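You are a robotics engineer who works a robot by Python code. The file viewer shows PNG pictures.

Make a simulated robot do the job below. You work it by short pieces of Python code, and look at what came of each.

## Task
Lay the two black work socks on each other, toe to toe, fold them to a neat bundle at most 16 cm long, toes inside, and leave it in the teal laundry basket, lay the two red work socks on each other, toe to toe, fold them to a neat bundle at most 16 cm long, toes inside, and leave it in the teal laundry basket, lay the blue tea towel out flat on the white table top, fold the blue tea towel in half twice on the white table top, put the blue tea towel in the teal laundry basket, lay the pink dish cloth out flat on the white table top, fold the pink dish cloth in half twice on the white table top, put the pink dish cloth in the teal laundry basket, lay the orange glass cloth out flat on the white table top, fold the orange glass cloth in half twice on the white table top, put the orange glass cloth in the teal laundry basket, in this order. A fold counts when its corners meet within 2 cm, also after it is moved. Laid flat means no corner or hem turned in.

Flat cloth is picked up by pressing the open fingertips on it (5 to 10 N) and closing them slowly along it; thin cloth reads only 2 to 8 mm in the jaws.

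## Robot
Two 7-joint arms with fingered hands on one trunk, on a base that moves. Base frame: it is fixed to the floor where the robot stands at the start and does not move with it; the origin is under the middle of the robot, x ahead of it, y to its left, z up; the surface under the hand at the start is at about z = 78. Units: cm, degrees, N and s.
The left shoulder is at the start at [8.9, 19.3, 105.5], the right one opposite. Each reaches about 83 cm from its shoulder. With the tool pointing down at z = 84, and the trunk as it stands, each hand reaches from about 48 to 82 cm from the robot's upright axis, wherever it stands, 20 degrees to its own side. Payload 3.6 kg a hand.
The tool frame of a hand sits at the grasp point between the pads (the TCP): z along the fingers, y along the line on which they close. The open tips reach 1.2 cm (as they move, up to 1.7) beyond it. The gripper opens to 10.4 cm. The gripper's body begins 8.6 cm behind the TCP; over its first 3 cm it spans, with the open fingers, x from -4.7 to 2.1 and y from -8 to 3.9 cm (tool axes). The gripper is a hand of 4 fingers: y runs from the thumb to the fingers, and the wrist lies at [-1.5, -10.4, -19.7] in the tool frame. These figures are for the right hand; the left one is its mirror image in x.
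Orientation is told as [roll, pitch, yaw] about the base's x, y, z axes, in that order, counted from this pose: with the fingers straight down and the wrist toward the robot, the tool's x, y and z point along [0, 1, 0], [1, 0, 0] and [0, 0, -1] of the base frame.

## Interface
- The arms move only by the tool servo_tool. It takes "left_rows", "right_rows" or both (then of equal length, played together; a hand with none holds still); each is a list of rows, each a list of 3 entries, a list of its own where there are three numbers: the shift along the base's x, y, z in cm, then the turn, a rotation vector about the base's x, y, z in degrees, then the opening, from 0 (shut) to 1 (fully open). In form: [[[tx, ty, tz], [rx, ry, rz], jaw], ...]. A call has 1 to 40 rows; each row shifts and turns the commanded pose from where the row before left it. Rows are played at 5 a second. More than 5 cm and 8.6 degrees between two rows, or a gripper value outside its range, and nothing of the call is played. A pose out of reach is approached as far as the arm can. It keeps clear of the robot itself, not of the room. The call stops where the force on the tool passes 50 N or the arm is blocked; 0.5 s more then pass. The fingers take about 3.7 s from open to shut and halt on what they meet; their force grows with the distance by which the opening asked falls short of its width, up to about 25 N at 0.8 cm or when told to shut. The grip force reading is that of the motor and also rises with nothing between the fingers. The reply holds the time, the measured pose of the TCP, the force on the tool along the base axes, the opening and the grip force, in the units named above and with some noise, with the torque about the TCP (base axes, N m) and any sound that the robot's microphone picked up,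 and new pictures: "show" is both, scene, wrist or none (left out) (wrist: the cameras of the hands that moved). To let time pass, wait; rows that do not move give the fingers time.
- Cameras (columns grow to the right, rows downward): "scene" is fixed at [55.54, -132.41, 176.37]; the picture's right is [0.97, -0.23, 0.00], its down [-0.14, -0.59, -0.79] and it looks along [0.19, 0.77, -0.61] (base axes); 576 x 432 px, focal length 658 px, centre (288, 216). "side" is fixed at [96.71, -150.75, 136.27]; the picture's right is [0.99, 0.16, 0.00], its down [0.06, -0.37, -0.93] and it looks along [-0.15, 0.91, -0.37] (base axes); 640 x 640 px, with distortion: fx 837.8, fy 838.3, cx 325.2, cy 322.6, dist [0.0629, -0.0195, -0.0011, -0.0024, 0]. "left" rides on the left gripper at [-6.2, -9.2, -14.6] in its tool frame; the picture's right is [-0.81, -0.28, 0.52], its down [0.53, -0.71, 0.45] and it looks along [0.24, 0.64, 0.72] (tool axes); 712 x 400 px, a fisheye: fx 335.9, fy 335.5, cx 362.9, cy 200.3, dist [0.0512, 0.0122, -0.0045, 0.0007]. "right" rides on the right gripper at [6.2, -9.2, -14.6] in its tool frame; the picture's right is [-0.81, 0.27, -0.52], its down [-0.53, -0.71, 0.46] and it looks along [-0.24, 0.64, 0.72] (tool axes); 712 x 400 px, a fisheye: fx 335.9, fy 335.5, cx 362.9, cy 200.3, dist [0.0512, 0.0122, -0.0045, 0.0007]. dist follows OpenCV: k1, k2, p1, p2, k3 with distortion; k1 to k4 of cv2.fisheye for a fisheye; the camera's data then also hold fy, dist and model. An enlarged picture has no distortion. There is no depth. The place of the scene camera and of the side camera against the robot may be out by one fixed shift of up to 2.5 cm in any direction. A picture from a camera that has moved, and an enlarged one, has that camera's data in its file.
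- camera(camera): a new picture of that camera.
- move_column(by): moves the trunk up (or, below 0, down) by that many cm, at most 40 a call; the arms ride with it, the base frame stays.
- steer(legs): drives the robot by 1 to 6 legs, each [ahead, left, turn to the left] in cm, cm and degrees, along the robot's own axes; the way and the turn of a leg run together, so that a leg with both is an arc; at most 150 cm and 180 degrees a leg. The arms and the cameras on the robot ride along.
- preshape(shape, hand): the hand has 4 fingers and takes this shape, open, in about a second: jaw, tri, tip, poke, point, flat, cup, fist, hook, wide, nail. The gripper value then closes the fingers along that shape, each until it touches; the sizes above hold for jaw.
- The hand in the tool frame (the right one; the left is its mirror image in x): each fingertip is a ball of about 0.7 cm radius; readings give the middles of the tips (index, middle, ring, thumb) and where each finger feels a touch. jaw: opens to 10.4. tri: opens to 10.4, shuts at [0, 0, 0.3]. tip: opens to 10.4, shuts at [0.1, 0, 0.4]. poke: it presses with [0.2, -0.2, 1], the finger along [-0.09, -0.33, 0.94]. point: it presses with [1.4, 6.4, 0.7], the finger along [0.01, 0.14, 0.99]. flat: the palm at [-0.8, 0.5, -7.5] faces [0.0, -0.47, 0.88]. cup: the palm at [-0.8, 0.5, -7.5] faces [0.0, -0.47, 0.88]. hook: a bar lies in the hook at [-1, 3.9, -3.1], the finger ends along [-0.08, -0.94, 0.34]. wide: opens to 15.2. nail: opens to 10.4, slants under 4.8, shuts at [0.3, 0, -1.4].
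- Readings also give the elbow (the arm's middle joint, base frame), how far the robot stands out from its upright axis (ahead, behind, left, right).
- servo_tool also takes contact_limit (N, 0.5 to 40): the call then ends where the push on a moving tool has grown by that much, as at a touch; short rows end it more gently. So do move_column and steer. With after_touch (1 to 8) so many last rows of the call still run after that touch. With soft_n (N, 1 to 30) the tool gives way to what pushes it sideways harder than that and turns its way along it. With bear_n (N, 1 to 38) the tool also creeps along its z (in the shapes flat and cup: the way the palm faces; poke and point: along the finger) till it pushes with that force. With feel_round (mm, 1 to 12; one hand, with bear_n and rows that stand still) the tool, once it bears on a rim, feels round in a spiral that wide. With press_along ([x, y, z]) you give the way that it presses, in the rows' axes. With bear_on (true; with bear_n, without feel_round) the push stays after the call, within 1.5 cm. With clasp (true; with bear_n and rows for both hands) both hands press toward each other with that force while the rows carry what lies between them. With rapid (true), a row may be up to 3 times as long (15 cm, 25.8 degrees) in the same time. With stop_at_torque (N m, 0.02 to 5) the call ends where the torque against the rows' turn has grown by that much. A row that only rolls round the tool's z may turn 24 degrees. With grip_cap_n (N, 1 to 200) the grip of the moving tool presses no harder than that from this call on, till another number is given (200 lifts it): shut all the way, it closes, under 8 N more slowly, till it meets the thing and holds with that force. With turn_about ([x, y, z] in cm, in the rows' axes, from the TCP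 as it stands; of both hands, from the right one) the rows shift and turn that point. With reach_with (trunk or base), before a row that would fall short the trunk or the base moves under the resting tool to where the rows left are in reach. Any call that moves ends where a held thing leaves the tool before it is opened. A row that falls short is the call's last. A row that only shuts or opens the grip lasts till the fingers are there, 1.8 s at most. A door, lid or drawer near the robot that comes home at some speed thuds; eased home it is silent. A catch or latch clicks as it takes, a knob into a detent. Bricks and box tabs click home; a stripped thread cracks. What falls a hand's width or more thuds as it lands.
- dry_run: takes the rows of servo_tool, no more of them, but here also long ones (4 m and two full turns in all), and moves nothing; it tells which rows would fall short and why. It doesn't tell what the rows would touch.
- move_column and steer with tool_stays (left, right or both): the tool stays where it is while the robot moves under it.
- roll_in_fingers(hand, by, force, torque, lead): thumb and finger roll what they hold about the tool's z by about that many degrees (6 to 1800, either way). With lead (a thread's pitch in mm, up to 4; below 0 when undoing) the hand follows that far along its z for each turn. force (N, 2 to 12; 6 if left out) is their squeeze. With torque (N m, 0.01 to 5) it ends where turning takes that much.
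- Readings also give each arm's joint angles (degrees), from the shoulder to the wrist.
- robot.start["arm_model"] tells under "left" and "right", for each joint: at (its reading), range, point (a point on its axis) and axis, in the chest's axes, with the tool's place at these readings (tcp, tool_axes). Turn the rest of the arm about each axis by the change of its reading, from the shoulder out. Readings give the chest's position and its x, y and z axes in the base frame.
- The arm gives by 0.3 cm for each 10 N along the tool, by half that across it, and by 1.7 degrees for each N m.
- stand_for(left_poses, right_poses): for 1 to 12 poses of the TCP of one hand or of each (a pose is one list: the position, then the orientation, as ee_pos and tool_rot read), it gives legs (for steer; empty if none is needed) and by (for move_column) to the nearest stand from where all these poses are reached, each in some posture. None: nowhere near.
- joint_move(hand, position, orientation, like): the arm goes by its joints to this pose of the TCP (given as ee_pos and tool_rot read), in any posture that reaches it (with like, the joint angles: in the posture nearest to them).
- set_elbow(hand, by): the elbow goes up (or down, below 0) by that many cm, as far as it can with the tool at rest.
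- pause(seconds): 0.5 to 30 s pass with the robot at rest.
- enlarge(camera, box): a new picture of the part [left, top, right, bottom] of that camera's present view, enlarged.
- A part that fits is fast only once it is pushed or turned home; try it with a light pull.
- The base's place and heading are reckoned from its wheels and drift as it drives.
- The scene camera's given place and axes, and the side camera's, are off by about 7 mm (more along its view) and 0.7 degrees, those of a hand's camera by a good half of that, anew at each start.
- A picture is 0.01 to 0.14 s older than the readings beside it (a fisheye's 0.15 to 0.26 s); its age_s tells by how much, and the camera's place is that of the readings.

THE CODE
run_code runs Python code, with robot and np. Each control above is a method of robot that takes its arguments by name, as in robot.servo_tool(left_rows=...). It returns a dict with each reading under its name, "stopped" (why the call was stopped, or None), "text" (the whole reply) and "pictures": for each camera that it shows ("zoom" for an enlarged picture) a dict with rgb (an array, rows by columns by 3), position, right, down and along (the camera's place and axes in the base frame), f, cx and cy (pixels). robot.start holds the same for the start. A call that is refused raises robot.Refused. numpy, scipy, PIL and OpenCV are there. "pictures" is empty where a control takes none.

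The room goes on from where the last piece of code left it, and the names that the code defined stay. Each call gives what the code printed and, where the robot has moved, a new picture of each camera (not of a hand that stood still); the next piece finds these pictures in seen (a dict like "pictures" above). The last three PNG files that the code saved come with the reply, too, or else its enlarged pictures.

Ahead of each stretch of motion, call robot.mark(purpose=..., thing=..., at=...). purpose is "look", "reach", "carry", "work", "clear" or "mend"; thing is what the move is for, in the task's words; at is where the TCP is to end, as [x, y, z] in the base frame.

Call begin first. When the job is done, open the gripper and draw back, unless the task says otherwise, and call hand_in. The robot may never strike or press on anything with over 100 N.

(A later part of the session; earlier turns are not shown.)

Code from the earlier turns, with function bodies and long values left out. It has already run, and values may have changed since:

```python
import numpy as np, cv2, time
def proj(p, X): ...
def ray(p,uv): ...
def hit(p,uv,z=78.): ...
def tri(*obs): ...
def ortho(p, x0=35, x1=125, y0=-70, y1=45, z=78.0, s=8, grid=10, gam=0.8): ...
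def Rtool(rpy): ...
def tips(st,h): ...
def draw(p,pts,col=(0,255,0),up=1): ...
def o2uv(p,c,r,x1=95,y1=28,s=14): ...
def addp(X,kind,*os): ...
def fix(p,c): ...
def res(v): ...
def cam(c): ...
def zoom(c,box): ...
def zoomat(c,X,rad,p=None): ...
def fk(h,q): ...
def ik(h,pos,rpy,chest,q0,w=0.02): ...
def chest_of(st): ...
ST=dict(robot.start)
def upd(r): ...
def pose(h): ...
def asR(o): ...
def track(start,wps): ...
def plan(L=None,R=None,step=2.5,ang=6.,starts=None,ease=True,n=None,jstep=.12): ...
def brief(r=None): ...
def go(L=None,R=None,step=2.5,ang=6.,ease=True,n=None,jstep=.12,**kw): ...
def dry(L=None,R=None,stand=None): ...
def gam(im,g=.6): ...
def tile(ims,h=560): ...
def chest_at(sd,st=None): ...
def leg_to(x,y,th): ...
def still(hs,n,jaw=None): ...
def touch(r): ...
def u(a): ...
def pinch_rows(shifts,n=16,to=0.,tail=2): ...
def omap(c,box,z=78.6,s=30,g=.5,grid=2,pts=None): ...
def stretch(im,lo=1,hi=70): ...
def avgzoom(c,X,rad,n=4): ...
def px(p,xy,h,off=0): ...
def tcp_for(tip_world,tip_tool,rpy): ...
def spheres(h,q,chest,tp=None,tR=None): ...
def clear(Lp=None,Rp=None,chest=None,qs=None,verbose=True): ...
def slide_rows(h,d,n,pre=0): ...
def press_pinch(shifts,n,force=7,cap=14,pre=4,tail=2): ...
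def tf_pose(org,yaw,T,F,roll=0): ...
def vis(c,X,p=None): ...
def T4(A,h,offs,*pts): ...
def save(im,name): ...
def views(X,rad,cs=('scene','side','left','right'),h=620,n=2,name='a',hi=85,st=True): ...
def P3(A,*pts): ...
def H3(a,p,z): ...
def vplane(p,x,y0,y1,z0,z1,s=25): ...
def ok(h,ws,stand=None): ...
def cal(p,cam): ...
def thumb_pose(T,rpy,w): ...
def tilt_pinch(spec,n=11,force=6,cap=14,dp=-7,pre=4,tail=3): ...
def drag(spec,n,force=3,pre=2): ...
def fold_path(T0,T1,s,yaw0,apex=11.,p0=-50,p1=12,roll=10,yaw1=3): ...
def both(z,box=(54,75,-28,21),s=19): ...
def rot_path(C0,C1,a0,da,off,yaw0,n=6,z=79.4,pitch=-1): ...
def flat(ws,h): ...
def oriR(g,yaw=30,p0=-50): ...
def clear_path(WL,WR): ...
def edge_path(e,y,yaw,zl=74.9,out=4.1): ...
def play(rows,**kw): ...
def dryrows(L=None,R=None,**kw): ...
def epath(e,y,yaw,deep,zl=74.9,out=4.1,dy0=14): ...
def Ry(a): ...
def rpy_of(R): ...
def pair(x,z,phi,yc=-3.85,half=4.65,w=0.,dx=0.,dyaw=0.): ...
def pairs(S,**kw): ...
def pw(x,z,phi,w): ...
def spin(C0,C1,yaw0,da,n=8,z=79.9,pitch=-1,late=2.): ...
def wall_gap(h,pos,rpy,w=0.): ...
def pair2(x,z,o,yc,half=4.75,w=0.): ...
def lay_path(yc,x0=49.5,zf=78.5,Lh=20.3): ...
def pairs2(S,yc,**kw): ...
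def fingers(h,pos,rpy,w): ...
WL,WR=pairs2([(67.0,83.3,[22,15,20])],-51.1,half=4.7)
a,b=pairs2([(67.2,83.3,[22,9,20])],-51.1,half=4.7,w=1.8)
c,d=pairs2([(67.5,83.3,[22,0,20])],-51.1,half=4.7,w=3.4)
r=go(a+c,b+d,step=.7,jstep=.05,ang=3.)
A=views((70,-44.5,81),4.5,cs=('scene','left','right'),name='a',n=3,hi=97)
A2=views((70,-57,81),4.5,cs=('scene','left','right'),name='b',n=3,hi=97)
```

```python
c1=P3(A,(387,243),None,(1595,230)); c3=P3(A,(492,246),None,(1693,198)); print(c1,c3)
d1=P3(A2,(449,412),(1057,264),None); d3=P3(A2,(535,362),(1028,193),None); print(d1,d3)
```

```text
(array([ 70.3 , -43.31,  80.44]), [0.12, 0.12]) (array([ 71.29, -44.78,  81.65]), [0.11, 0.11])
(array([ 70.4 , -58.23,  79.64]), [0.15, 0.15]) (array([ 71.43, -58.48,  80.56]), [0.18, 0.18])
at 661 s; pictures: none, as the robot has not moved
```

```python
A=views((70.6,-44.5,81),2.5,cs=('scene','right'),name='a',n=5,hi=97,h=800)
A2=views((53,-51,80),10,cs=('side','left','right'),name='b',n=3,hi=90)
save(both(79.3,box=(46,76,-62,-40),s=32),'c')
```

```text
at 661 s; pictures: a.png, b.png, c.png
```

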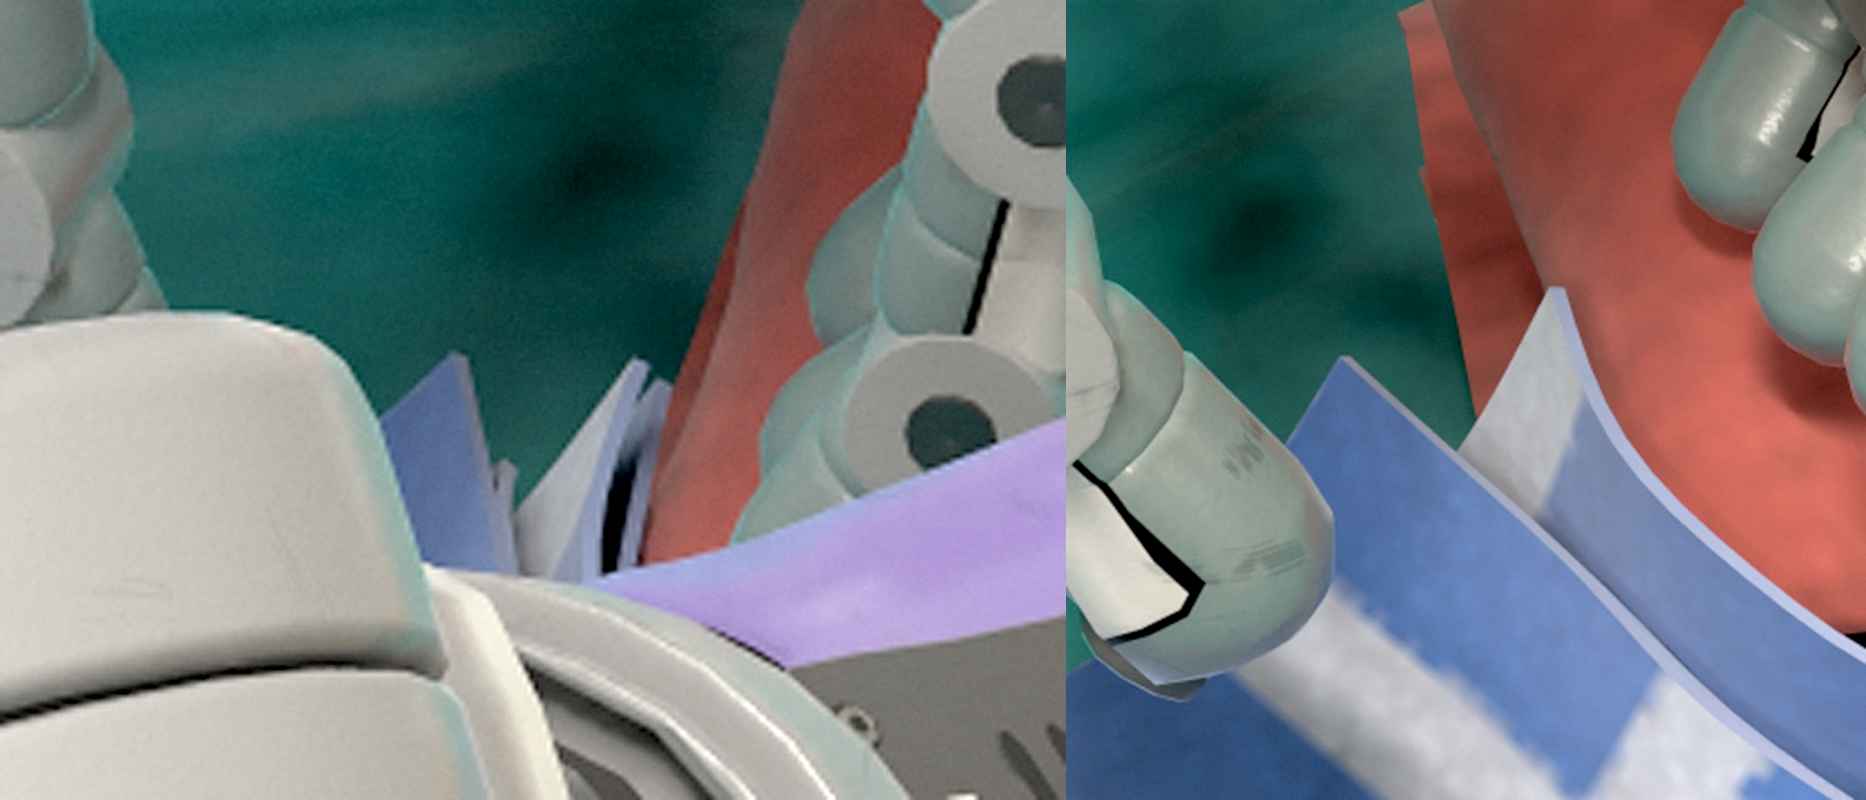

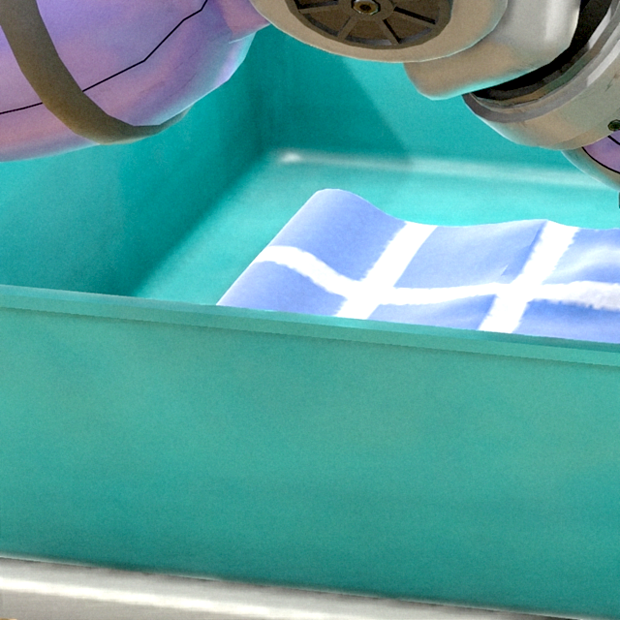

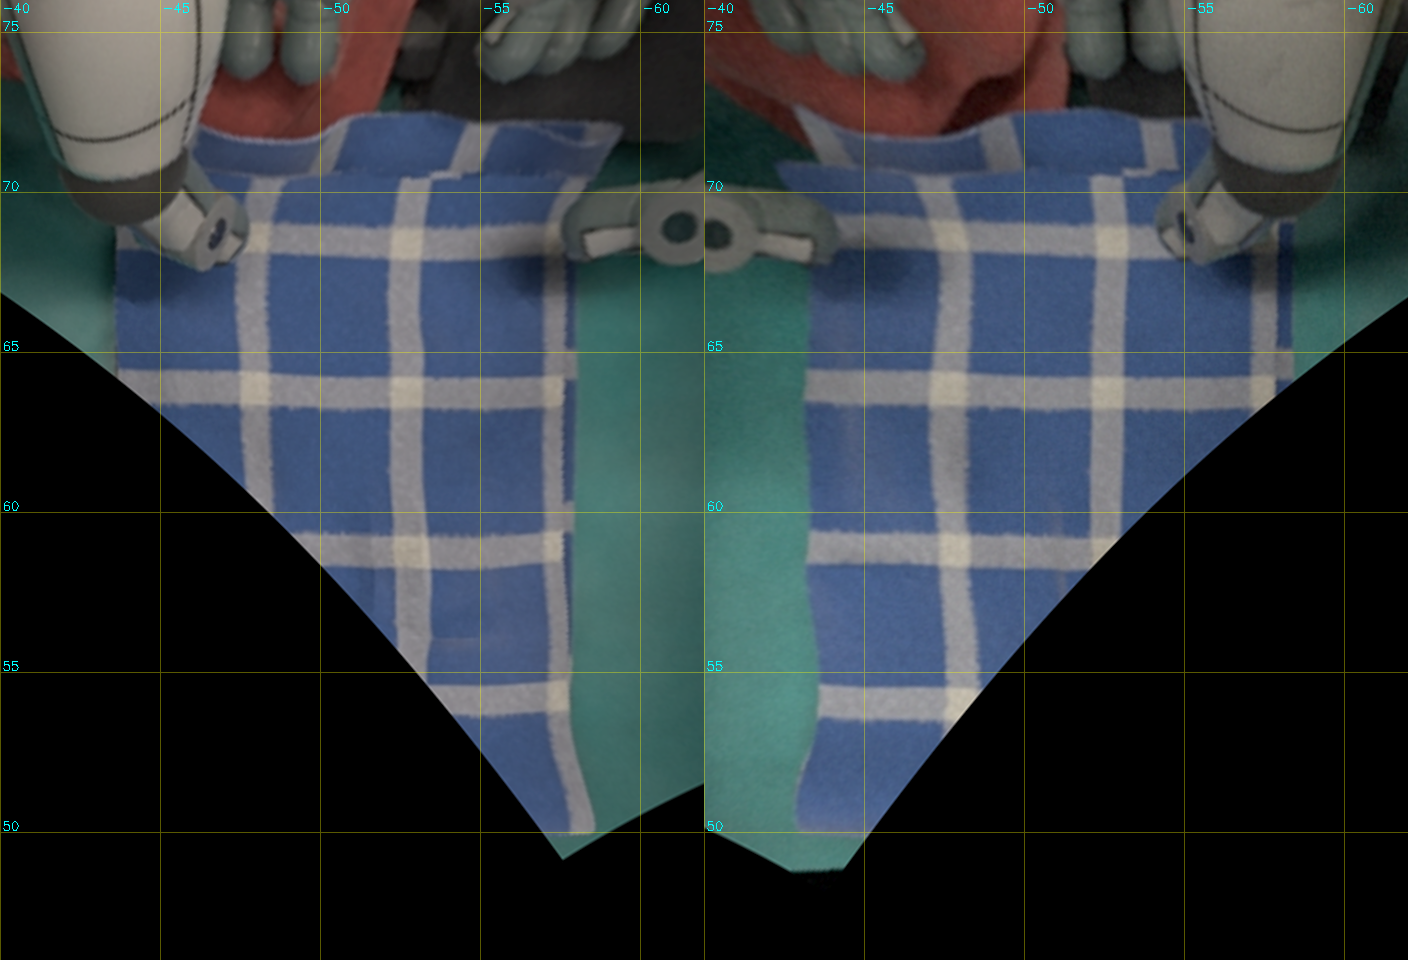

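```python
c1=P3(A,(458,355),(1344,357)); c3=P3(A,(640,360),(1556,288)); print(c1,c3,np.linalg.norm(c1[0]-c3[0]))
for z in (79.8,80.1,80.4): print(z,H3(A[0],(505,462),z),H3(A[0],(662,382),z+1.2), H3(A[1],(1560,540),z))
B=views((70.3,-48.5,80.3),4.2,cs=('left','right'),name='a',n=3,hi=97,h=900)
```

```text
(array([ 70.31, -43.3 ,  80.44]), [0.14, 0.14]) (array([ 71.3 , -44.75,  81.62]), [0.13, 0.13]) 2.115419580130621
79.8 [ 70.46 -43.92  79.8 ] [ 71.45 -44.57  81.  ] [ 70.59 -45.3   79.8 ]
80.1 [ 70.42 -44.19  80.1 ] [ 71.4  -44.85  81.3 ] [ 70.44 -45.49  80.1 ]
80.4 [ 70.38 -44.47  80.4 ] [ 71.36 -45.12  81.6 ] [ 70.3  -45.68  80.4 ]
at 661 s; pictures: a.png
```

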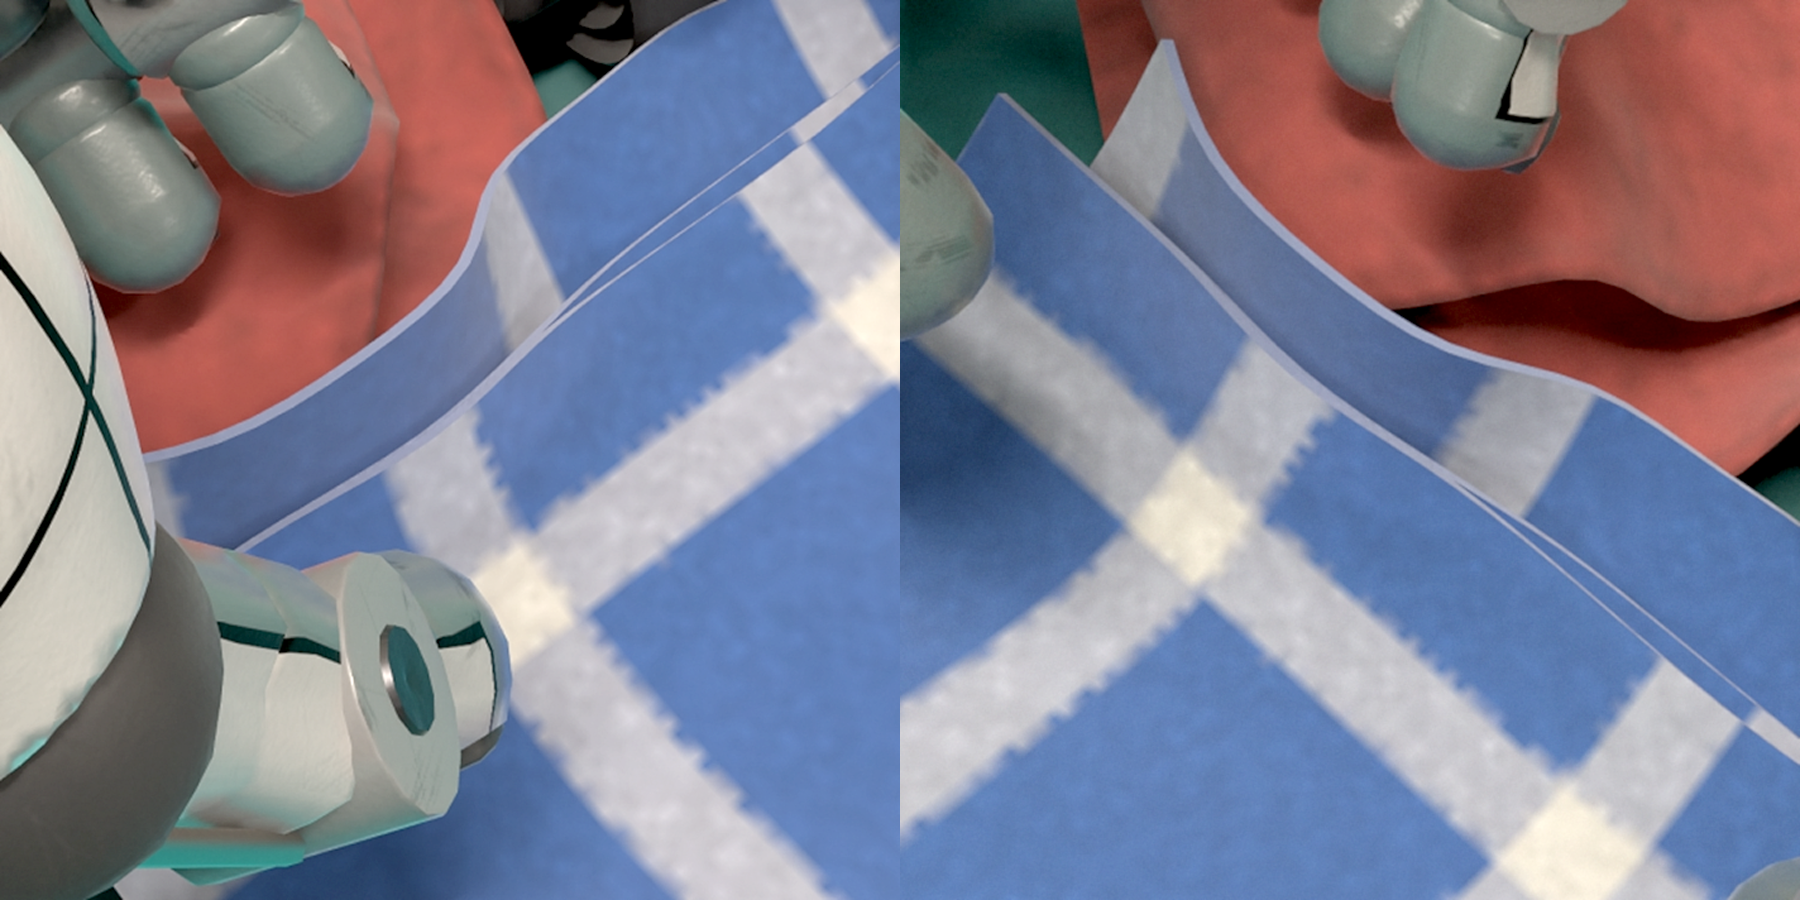

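```python
print('hem',P3(B,(388,467),(1252,337)),P3(B,(472,408),(1333,408)),P3(B,(742,190),(1660,660)))
print('cross',P3(B,(530,540),(1255,512)),P3(B,(582,612),(1198,587)))
print('lower hem',P3(B,(487,222),(1500,366)),P3(B,(505,170),(1596,393)), P3(B,(160,460),(1192,120)))
brief()
for o in ([-8,0,-8],[-12,0,-12],[-15,3,-15]):
    p=thumb_pose((67.9,-44.9,79.95),o,1.9)
    print(o,fingers('left',p[0],p[1],1.9).tolist(),wall_gap('left',p[0],p[1],1.9)); clear((p[0],p[1]),None)
```

```text
hem (array([ 69.59, -47.61,  81.19]), [0.05, 0.05]) (array([ 69.65, -48.59,  80.94]), [0.04, 0.04]) (array([ 70.08, -52.3 ,  80.06]), [0.03, 0.03])
cross (array([ 68.77, -48.39,  79.91]), [0.07, 0.07]) (array([ 68.06, -48.39,  79.48]), [0.03, 0.03])
lower hem (array([ 70.66, -49.71,  81.66]), [0.04, 0.04]) (array([ 71.27, -50.35,  81.18]), [0.06, 0.06]) (array([ 70.45, -45.99,  82.23]), [0.05, 0.05])
t=660.5 stopped=None
 L pos[69.81, -47.13, 83.54] rot[-22.0, -0.1, -20.1] F[0.2, 0.6, 0.3] w=3.38 gf=0.2 elbow[45.5, -12.3, 102.8]
 R pos[70.01, -55.15, 83.6] rot[22.4, 0.1, 20.0] F[0.1, -0.8, -0.4] w=3.29 gf=0.0 elbow[34.6, -65.0, 97.6]
[-8, 0, -8] [[71.1, -46.0, 79.9], [71.4, -44.3, 79.7], [71.7, -42.6, 79.8], [67.9, -44.9, 79.9], [73.6, -42.1, 83.2]] (0.9, 'ringknuckle', 'y1')
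gap (5.5, 'cam', 'cam') lowest (84.3, 'left', 'knuckle') err 0.0 0
[-12, 0, -12] [[71.0, -46.2, 80.0], [71.4, -44.6, 79.6], [71.8, -42.9, 79.7], [67.9, -44.9, 79.9], [73.8, -42.3, 82.9]] (0.4, 'palm', 'y1')
gap (5.4, 'fingers', 'fingers') lowest (82.9, 'left', 'knuckle') err 0.0 0
[-15, 3, -15] [[71.0, -46.4, 79.8], [71.4, -44.8, 79.4], [71.9, -43.1, 79.3], [67.8, -44.9, 79.9], [74.1, -42.5, 82.4]] (0.0, 'palm', 'y1')
gap (5.6, 'fingers', 'fingers') lowest (83.7, 'left', 'knuckle') err 0.0 0
at 661 s; pictures: none, as the robot has not moved
```

```python
def idx_pose(h,I,o,w):
    m=1 if h=='right' else -1
    return (np.array(I,float)-Rtool(o)@np.array([.6*m,.7+w/2,.4]),list(o),w/10.45)
o=[-8,0,-8]; w=1.9
WL=[idx_pose('left',(70.3,-47.2,83.8),[-14,0,-13],2.5)]+[idx_pose('left',I,o,w) for I in [(69.1,-46.4,83.0),(69.3,-46.4,82.05),(70.3,-46.4,81.85),(70.7,-46.4,81.1),(70.7,-46.4,80.6)]]
print([wall_gap('left',p[0],p[1],w) for p in WL]); print(dryrows(WL,None,step=.5,ang=3.))
robot.mark(purpose='mend',thing='blue tea towel',at=[float(x) for x in WL[-1][0].round(1)])
r=go(WL,None,step=.5,ang=3.,contact_limit=4); touch(r); print(tips(ST,'left').round(2))
A=views((70,-45.5,81),4.5,cs=('scene','left','right'),name='a',n=3,hi=97)
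```

```text
[(3.3, 'ringknuckle', 'y1'), (2.6, 'ringpip', 'y1'), (2.3, 'ringknuckle', 'y1'), (2.2, 'ringknuckle', 'y1'), (1.7, 'ringknuckle', 'y1'), (1.5, 'ringknuckle', 'y1')]
N=15 every row is in reach
t=664.6 stopped=None
 L pos[69.24, -45.48, 80.91] rot[-8.4, 0.0, -8.2] F[0.0, 0.2, 0.2] w=2.03 gf=0.0 elbow[45.7, -14.5, 104.0]
 R pos[70.01, -55.13, 83.61] rot[22.4, 0.1, 20.0] F[0.1, -0.9, -0.3] w=3.31 gf=0.0 elbow[34.6, -64.9, 97.7]
   left_fingertips: [[-0.65, 1.64, 0.37], [1.12, 1.73, 0.37], [2.69, 1.68, 0.02], [0.08, -1.71, 0.37]]
   right_fingertips: [[0.6, 2.38, 0.44], [-1.11, 2.44, 0.42], [-2.86, 2.37, -0.04], [0.0, -2.46, 0.32]]
[[ 70.76 -46.4   80.64]
 [ 71.1  -44.68  80.38]
 [ 71.28 -43.09  80.5 ]
 [ 67.55 -45.21  80.53]]
at 665 s; pictures: scene, left, side, a.png
```

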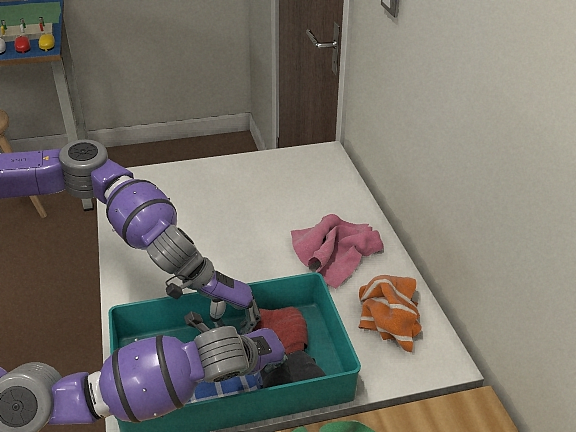

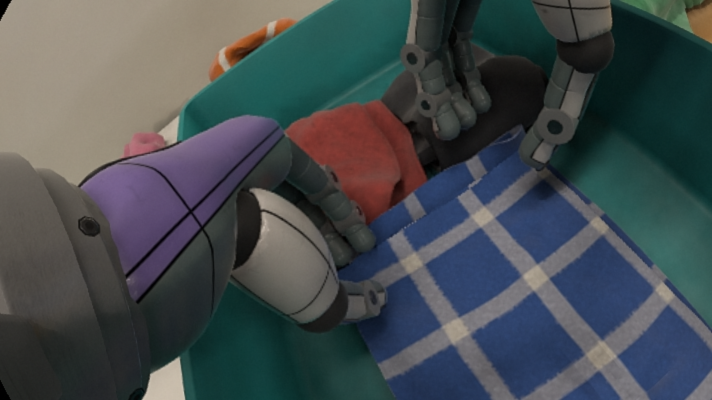

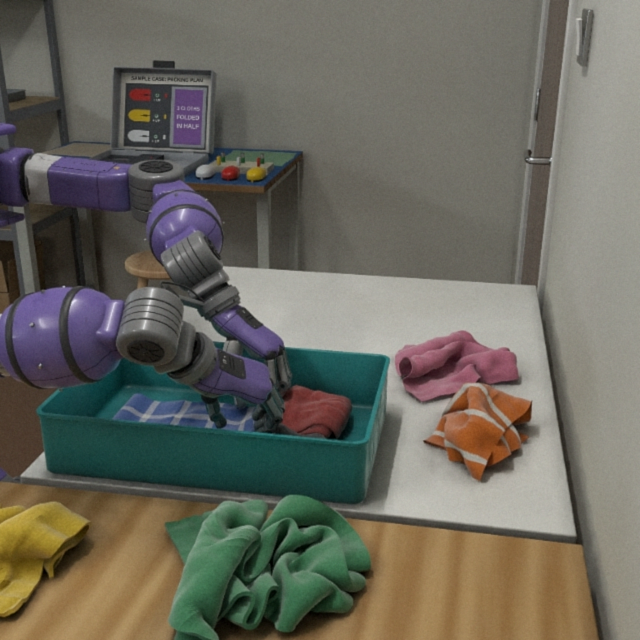

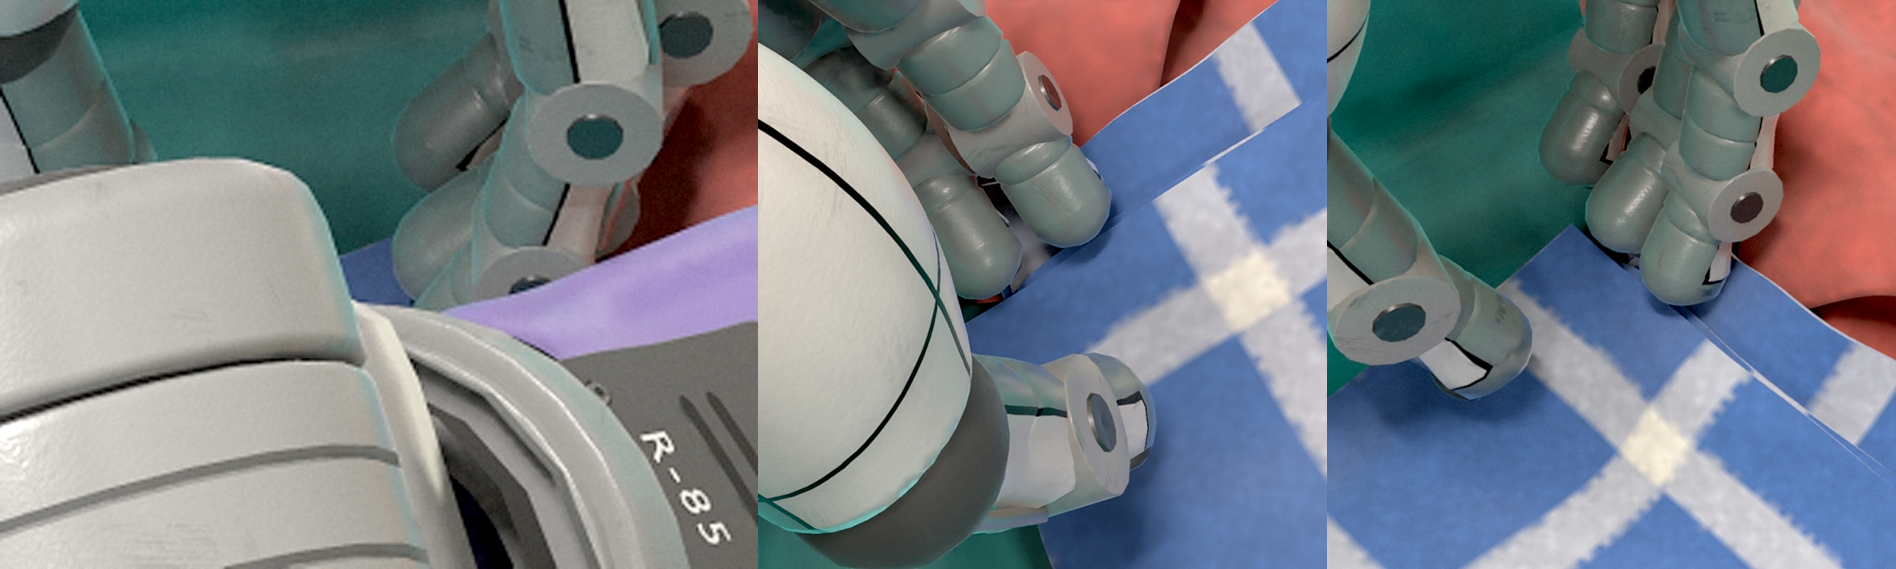

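```python
print('hem',P3(A,None,(1155,200),(1718,338)),P3(A,None,(1207,168),(1752,373)))
print('cross',P3(A,None,(1252,292),(1656,448)))
for z in (79.3,79.6,79.9): print(z,H3(A[2],(1573,224),z))
B=views((71,-47,80),3.6,cs=('left','right'),name='a',n=4,hi=97,h=900)
save(both(79.3,box=(56,76,-62,-40),s=40),'c')
```

```text
hem (array([ 70.  , -47.51,  80.42]), [0.15, 0.15]) (array([ 69.88, -48.43,  80.49]), [0.12, 0.12])
cross (array([ 68.19, -47.97,  79.73]), [0.11, 0.11])
79.3 [ 70.7  -43.06  79.3 ]
79.6 [ 70.56 -43.28  79.6 ]
79.9 [ 70.42 -43.5   79.9 ]
at 665 s; pictures: a.png, c.png
```

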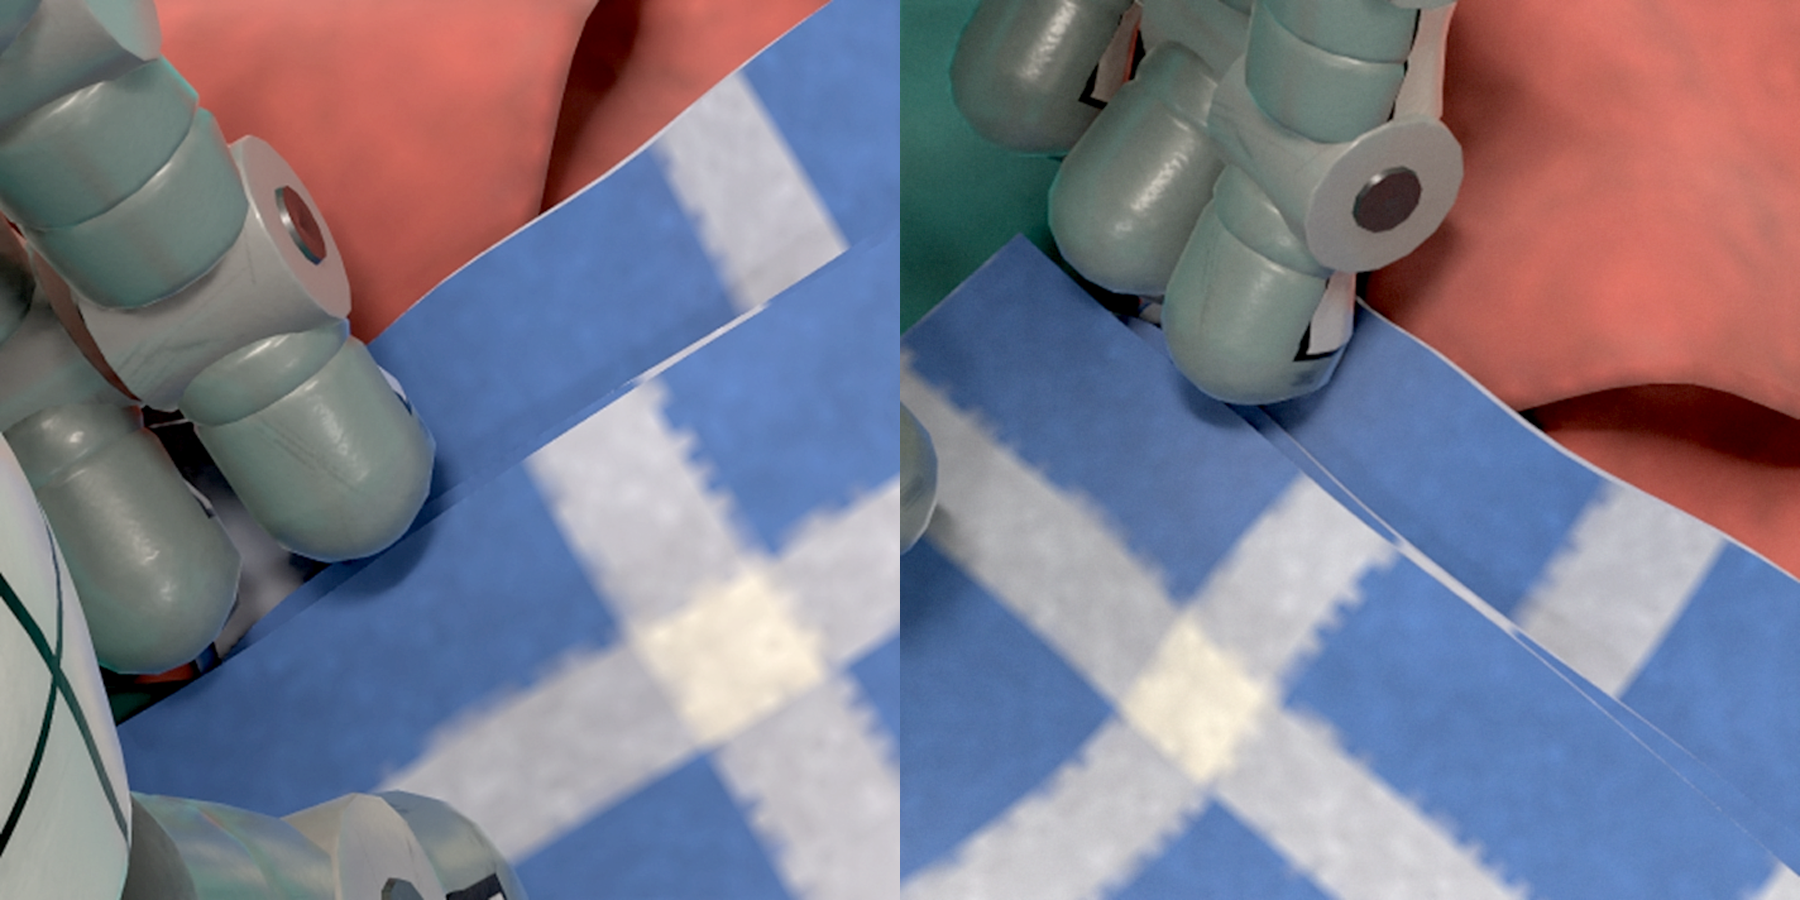

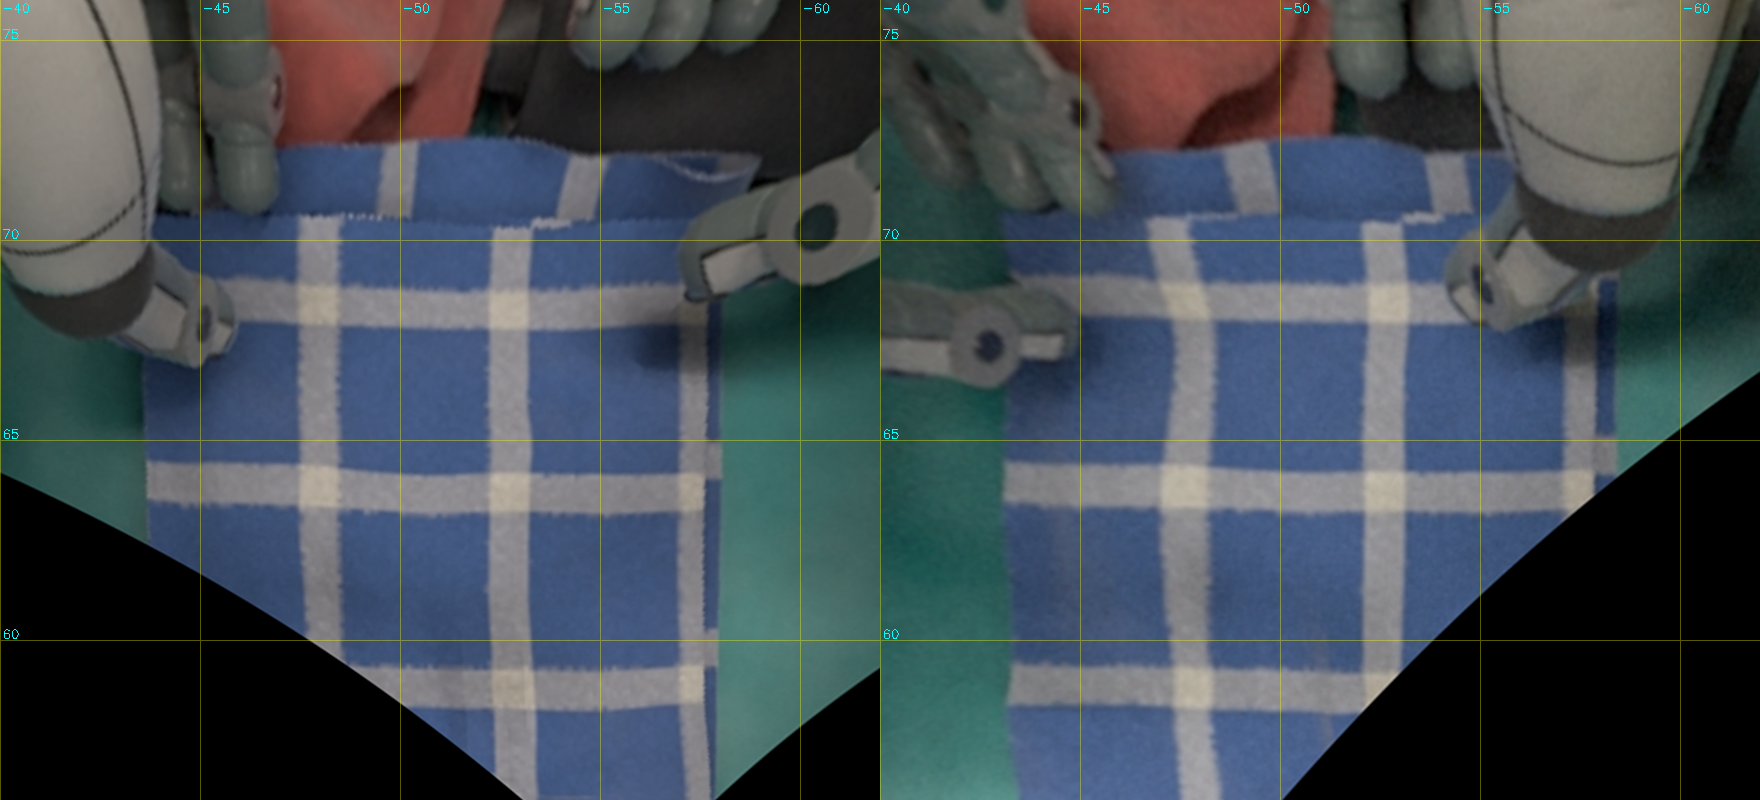

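```python
o=[-8,1,-8]; w=2.0
WL=[idx_pose('left',I,o,w) for I in [(71.1,-46.6,80.55),(71.1,-46.6,80.0)]]
r=go(WL,None,step=.3,ang=3.,contact_limit=4); print(tips(ST,'left').round(2))
B=views((71,-47,80),3.6,cs=('left','right'),name='a',n=4,hi=97,h=900)
```

```text
t=666.1 stopped=None
 L pos[69.44, -45.77, 80.43] rot[-7.9, 1.1, -7.8] F[-0.1, 0.3, 0.6] w=2.14 gf=0.0 elbow[45.7, -15.4, 103.8]
 R pos[70.0, -55.12, 83.62] rot[22.4, 0.1, 20.0] F[0.1, -0.7, -0.3] w=3.31 gf=0.1 elbow[34.6, -64.9, 97.7]
[[ 71.05 -46.64  80.07]
 [ 71.29 -44.95  79.88]
 [ 71.46 -43.36  80.01]
 [ 67.55 -45.52  80.27]]
at 666 s; pictures: scene, left, side, a.png
```

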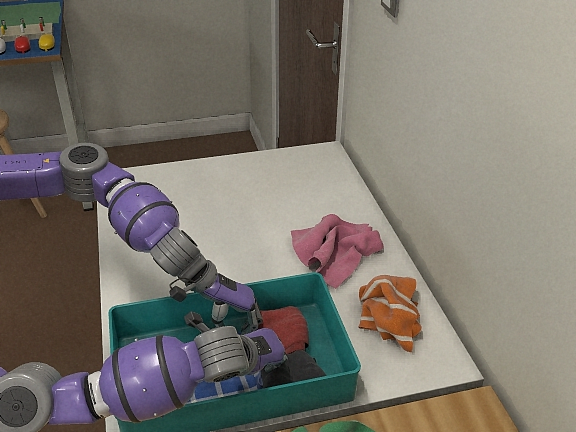

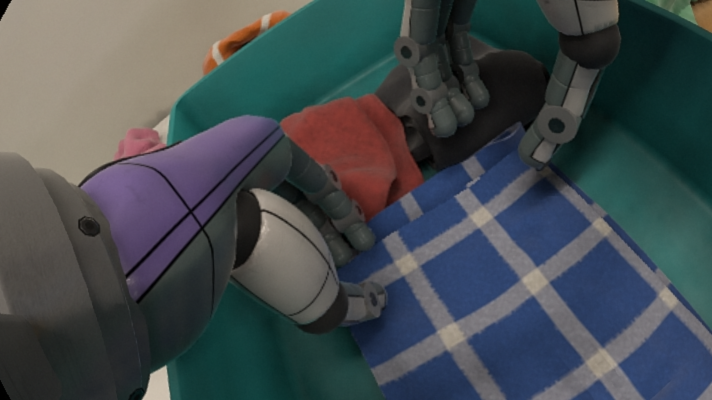

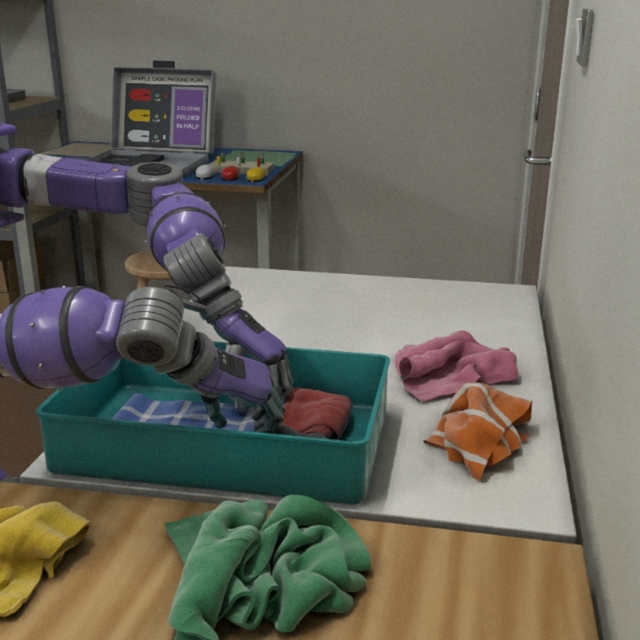

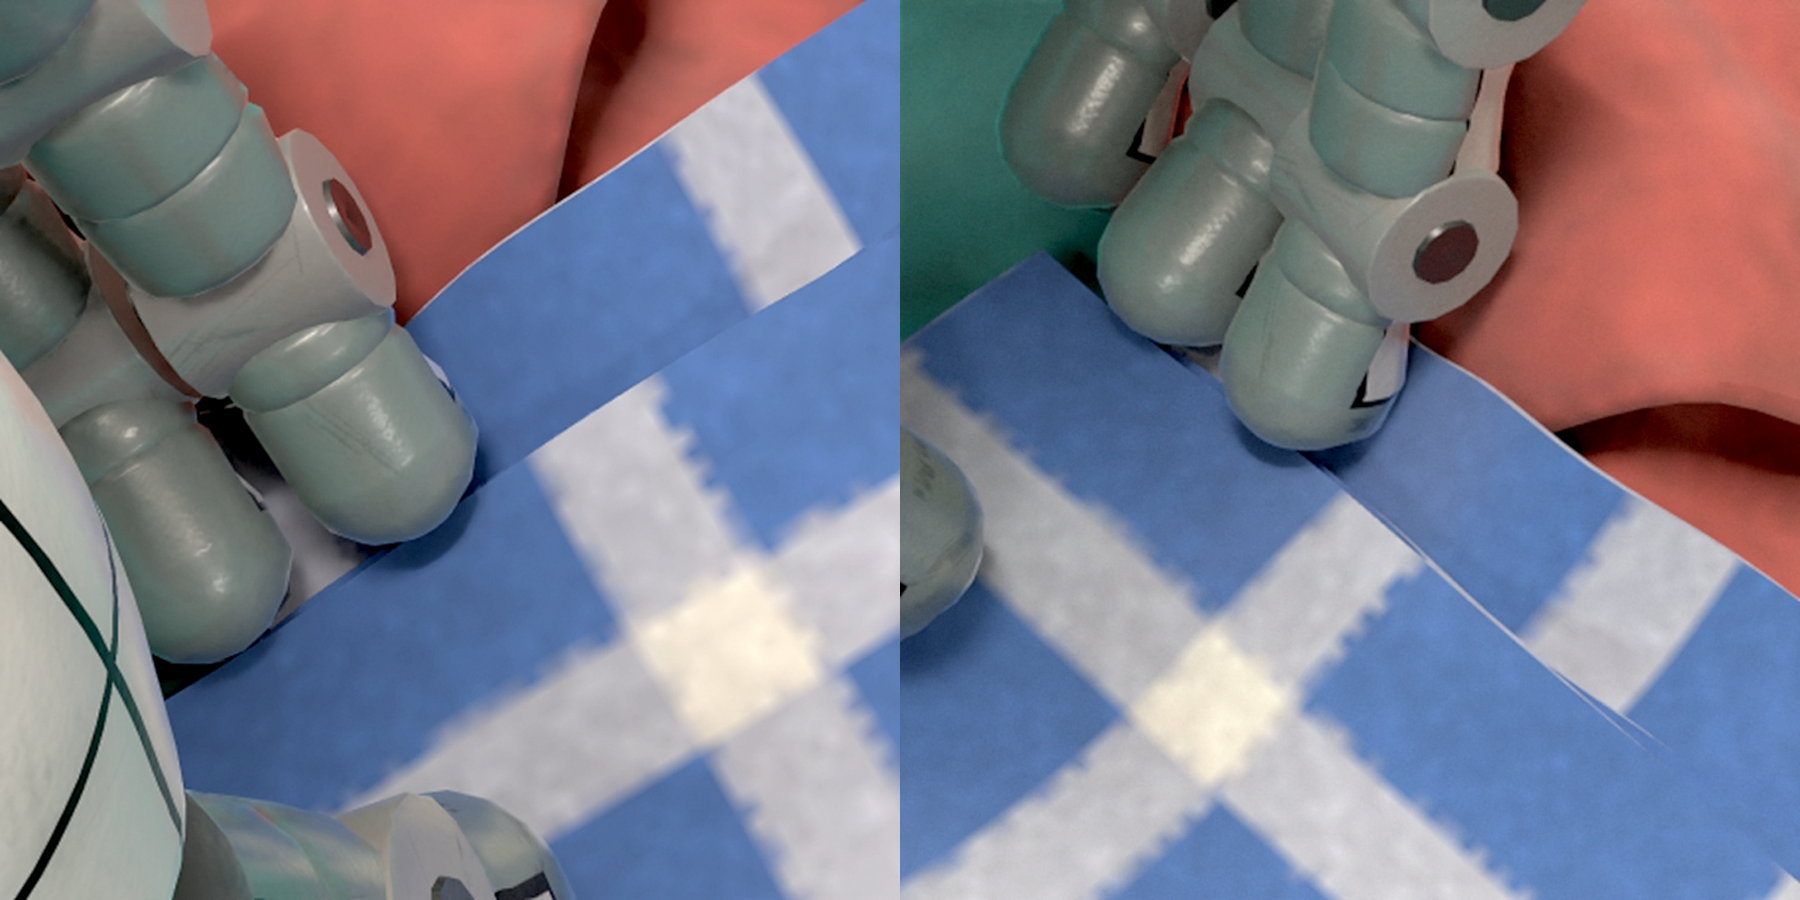

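```python
print('hem',P3(B,(527,460),(1345,492)),P3(B,(660,372),(1422,562)))
print('cross',P3(B,(745,560),(1288,697)),P3(B,(825,668),(1212,788)),P3(B,(630,635),(1218,625)),P3(B,(712,745),(1125,712)))
print('lower',P3(B,(662,140),(1632,495)))
for z in (79.3,79.6,79.9): print(z,H3(B[1],(1045,252),z),H3(B[1],(1220,380),z),H3(B[0],(380,552),z))
```

```text
hem (array([ 70.22, -47.49,  80.03]), [0.09, 0.09]) (array([ 69.95, -48.62,  80.44]), [0.1, 0.1])
cross (array([ 68.74, -48.4 ,  79.74]), [0.06, 0.06]) (array([ 67.91, -48.45,  79.48]), [0.06, 0.06]) (array([ 68.88, -47.45,  79.56]), [0.09, 0.09]) (array([ 67.86, -47.54,  79.59]), [0.09, 0.09])
lower (array([ 71.33, -49.53,  80.8 ]), [0.11, 0.11])
79.3 [ 70.7  -43.35  79.3 ] [ 70.76 -45.45  79.3 ] [ 70.61 -46.18  79.3 ]
79.6 [ 70.56 -43.57  79.6 ] [ 70.62 -45.64  79.6 ] [ 70.42 -46.23  79.6 ]
79.9 [ 70.42 -43.79  79.9 ] [ 70.48 -45.82  79.9 ] [ 70.23 -46.28  79.9 ]
at 666 s; pictures: none, as the robot has not moved
```

```python
org=(67.55,-45.5); yw=-8
def tfp(T,F): return tf_pose(org,yw,T,F,roll=-6)
r=go([tfp((0.,79.8),(3.6,79.75))],None,step=.3,ang=3.,contact_limit=3); print(tips(ST,'left').round(2))
r=go([tfp((0.,79.8),(3.2,79.78)),tfp((0.05,79.8),(2.85,80.0)),tfp((0.1,79.8),(2.55,80.3))],None,n=4,ease=False); print(tips(ST,'left').round(2))
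B=views((70,-46.5,80),3.6,cs=('left','right'),name='a',n=4,hi=97,h=900)
```

```text
t=667.2 stopped=None
 L pos[69.36, -45.68, 80.15] rot[-5.9, -0.6, -7.9] F[-0.5, 0.2, 1.6] w=2.36 gf=0.0 elbow[45.7, -15.6, 103.8]
 R pos[69.99, -55.12, 83.63] rot[22.4, 0.1, 20.0] F[0.3, -0.9, -0.4] w=3.31 gf=0.1 elbow[34.6, -64.9, 97.7]
[[ 71.13 -46.57  79.75]
 [ 71.31 -44.87  79.6 ]
 [ 71.61 -43.26  79.89]
 [ 67.43 -45.45  79.83]]
t=668.4 stopped=None
 L pos[68.83, -45.64, 80.3] rot[-5.8, -13.1, -8.4] F[0.0, 0.1, -0.1] w=1.44 gf=10.4 elbow[45.7, -13.4, 103.3]
 R pos[69.99, -55.15, 83.66] rot[22.4, 0.1, 20.0] F[0.2, -0.9, -0.5] w=3.31 gf=0.0 elbow[34.6, -65.0, 97.5]
[[ 69.69 -46.36  80.36]
 [ 70.16 -44.78  80.22]
 [ 70.31 -43.12  80.34]
 [ 68.44 -45.66  80.29]]
at 669 s; pictures: scene, left, side, a.png
```

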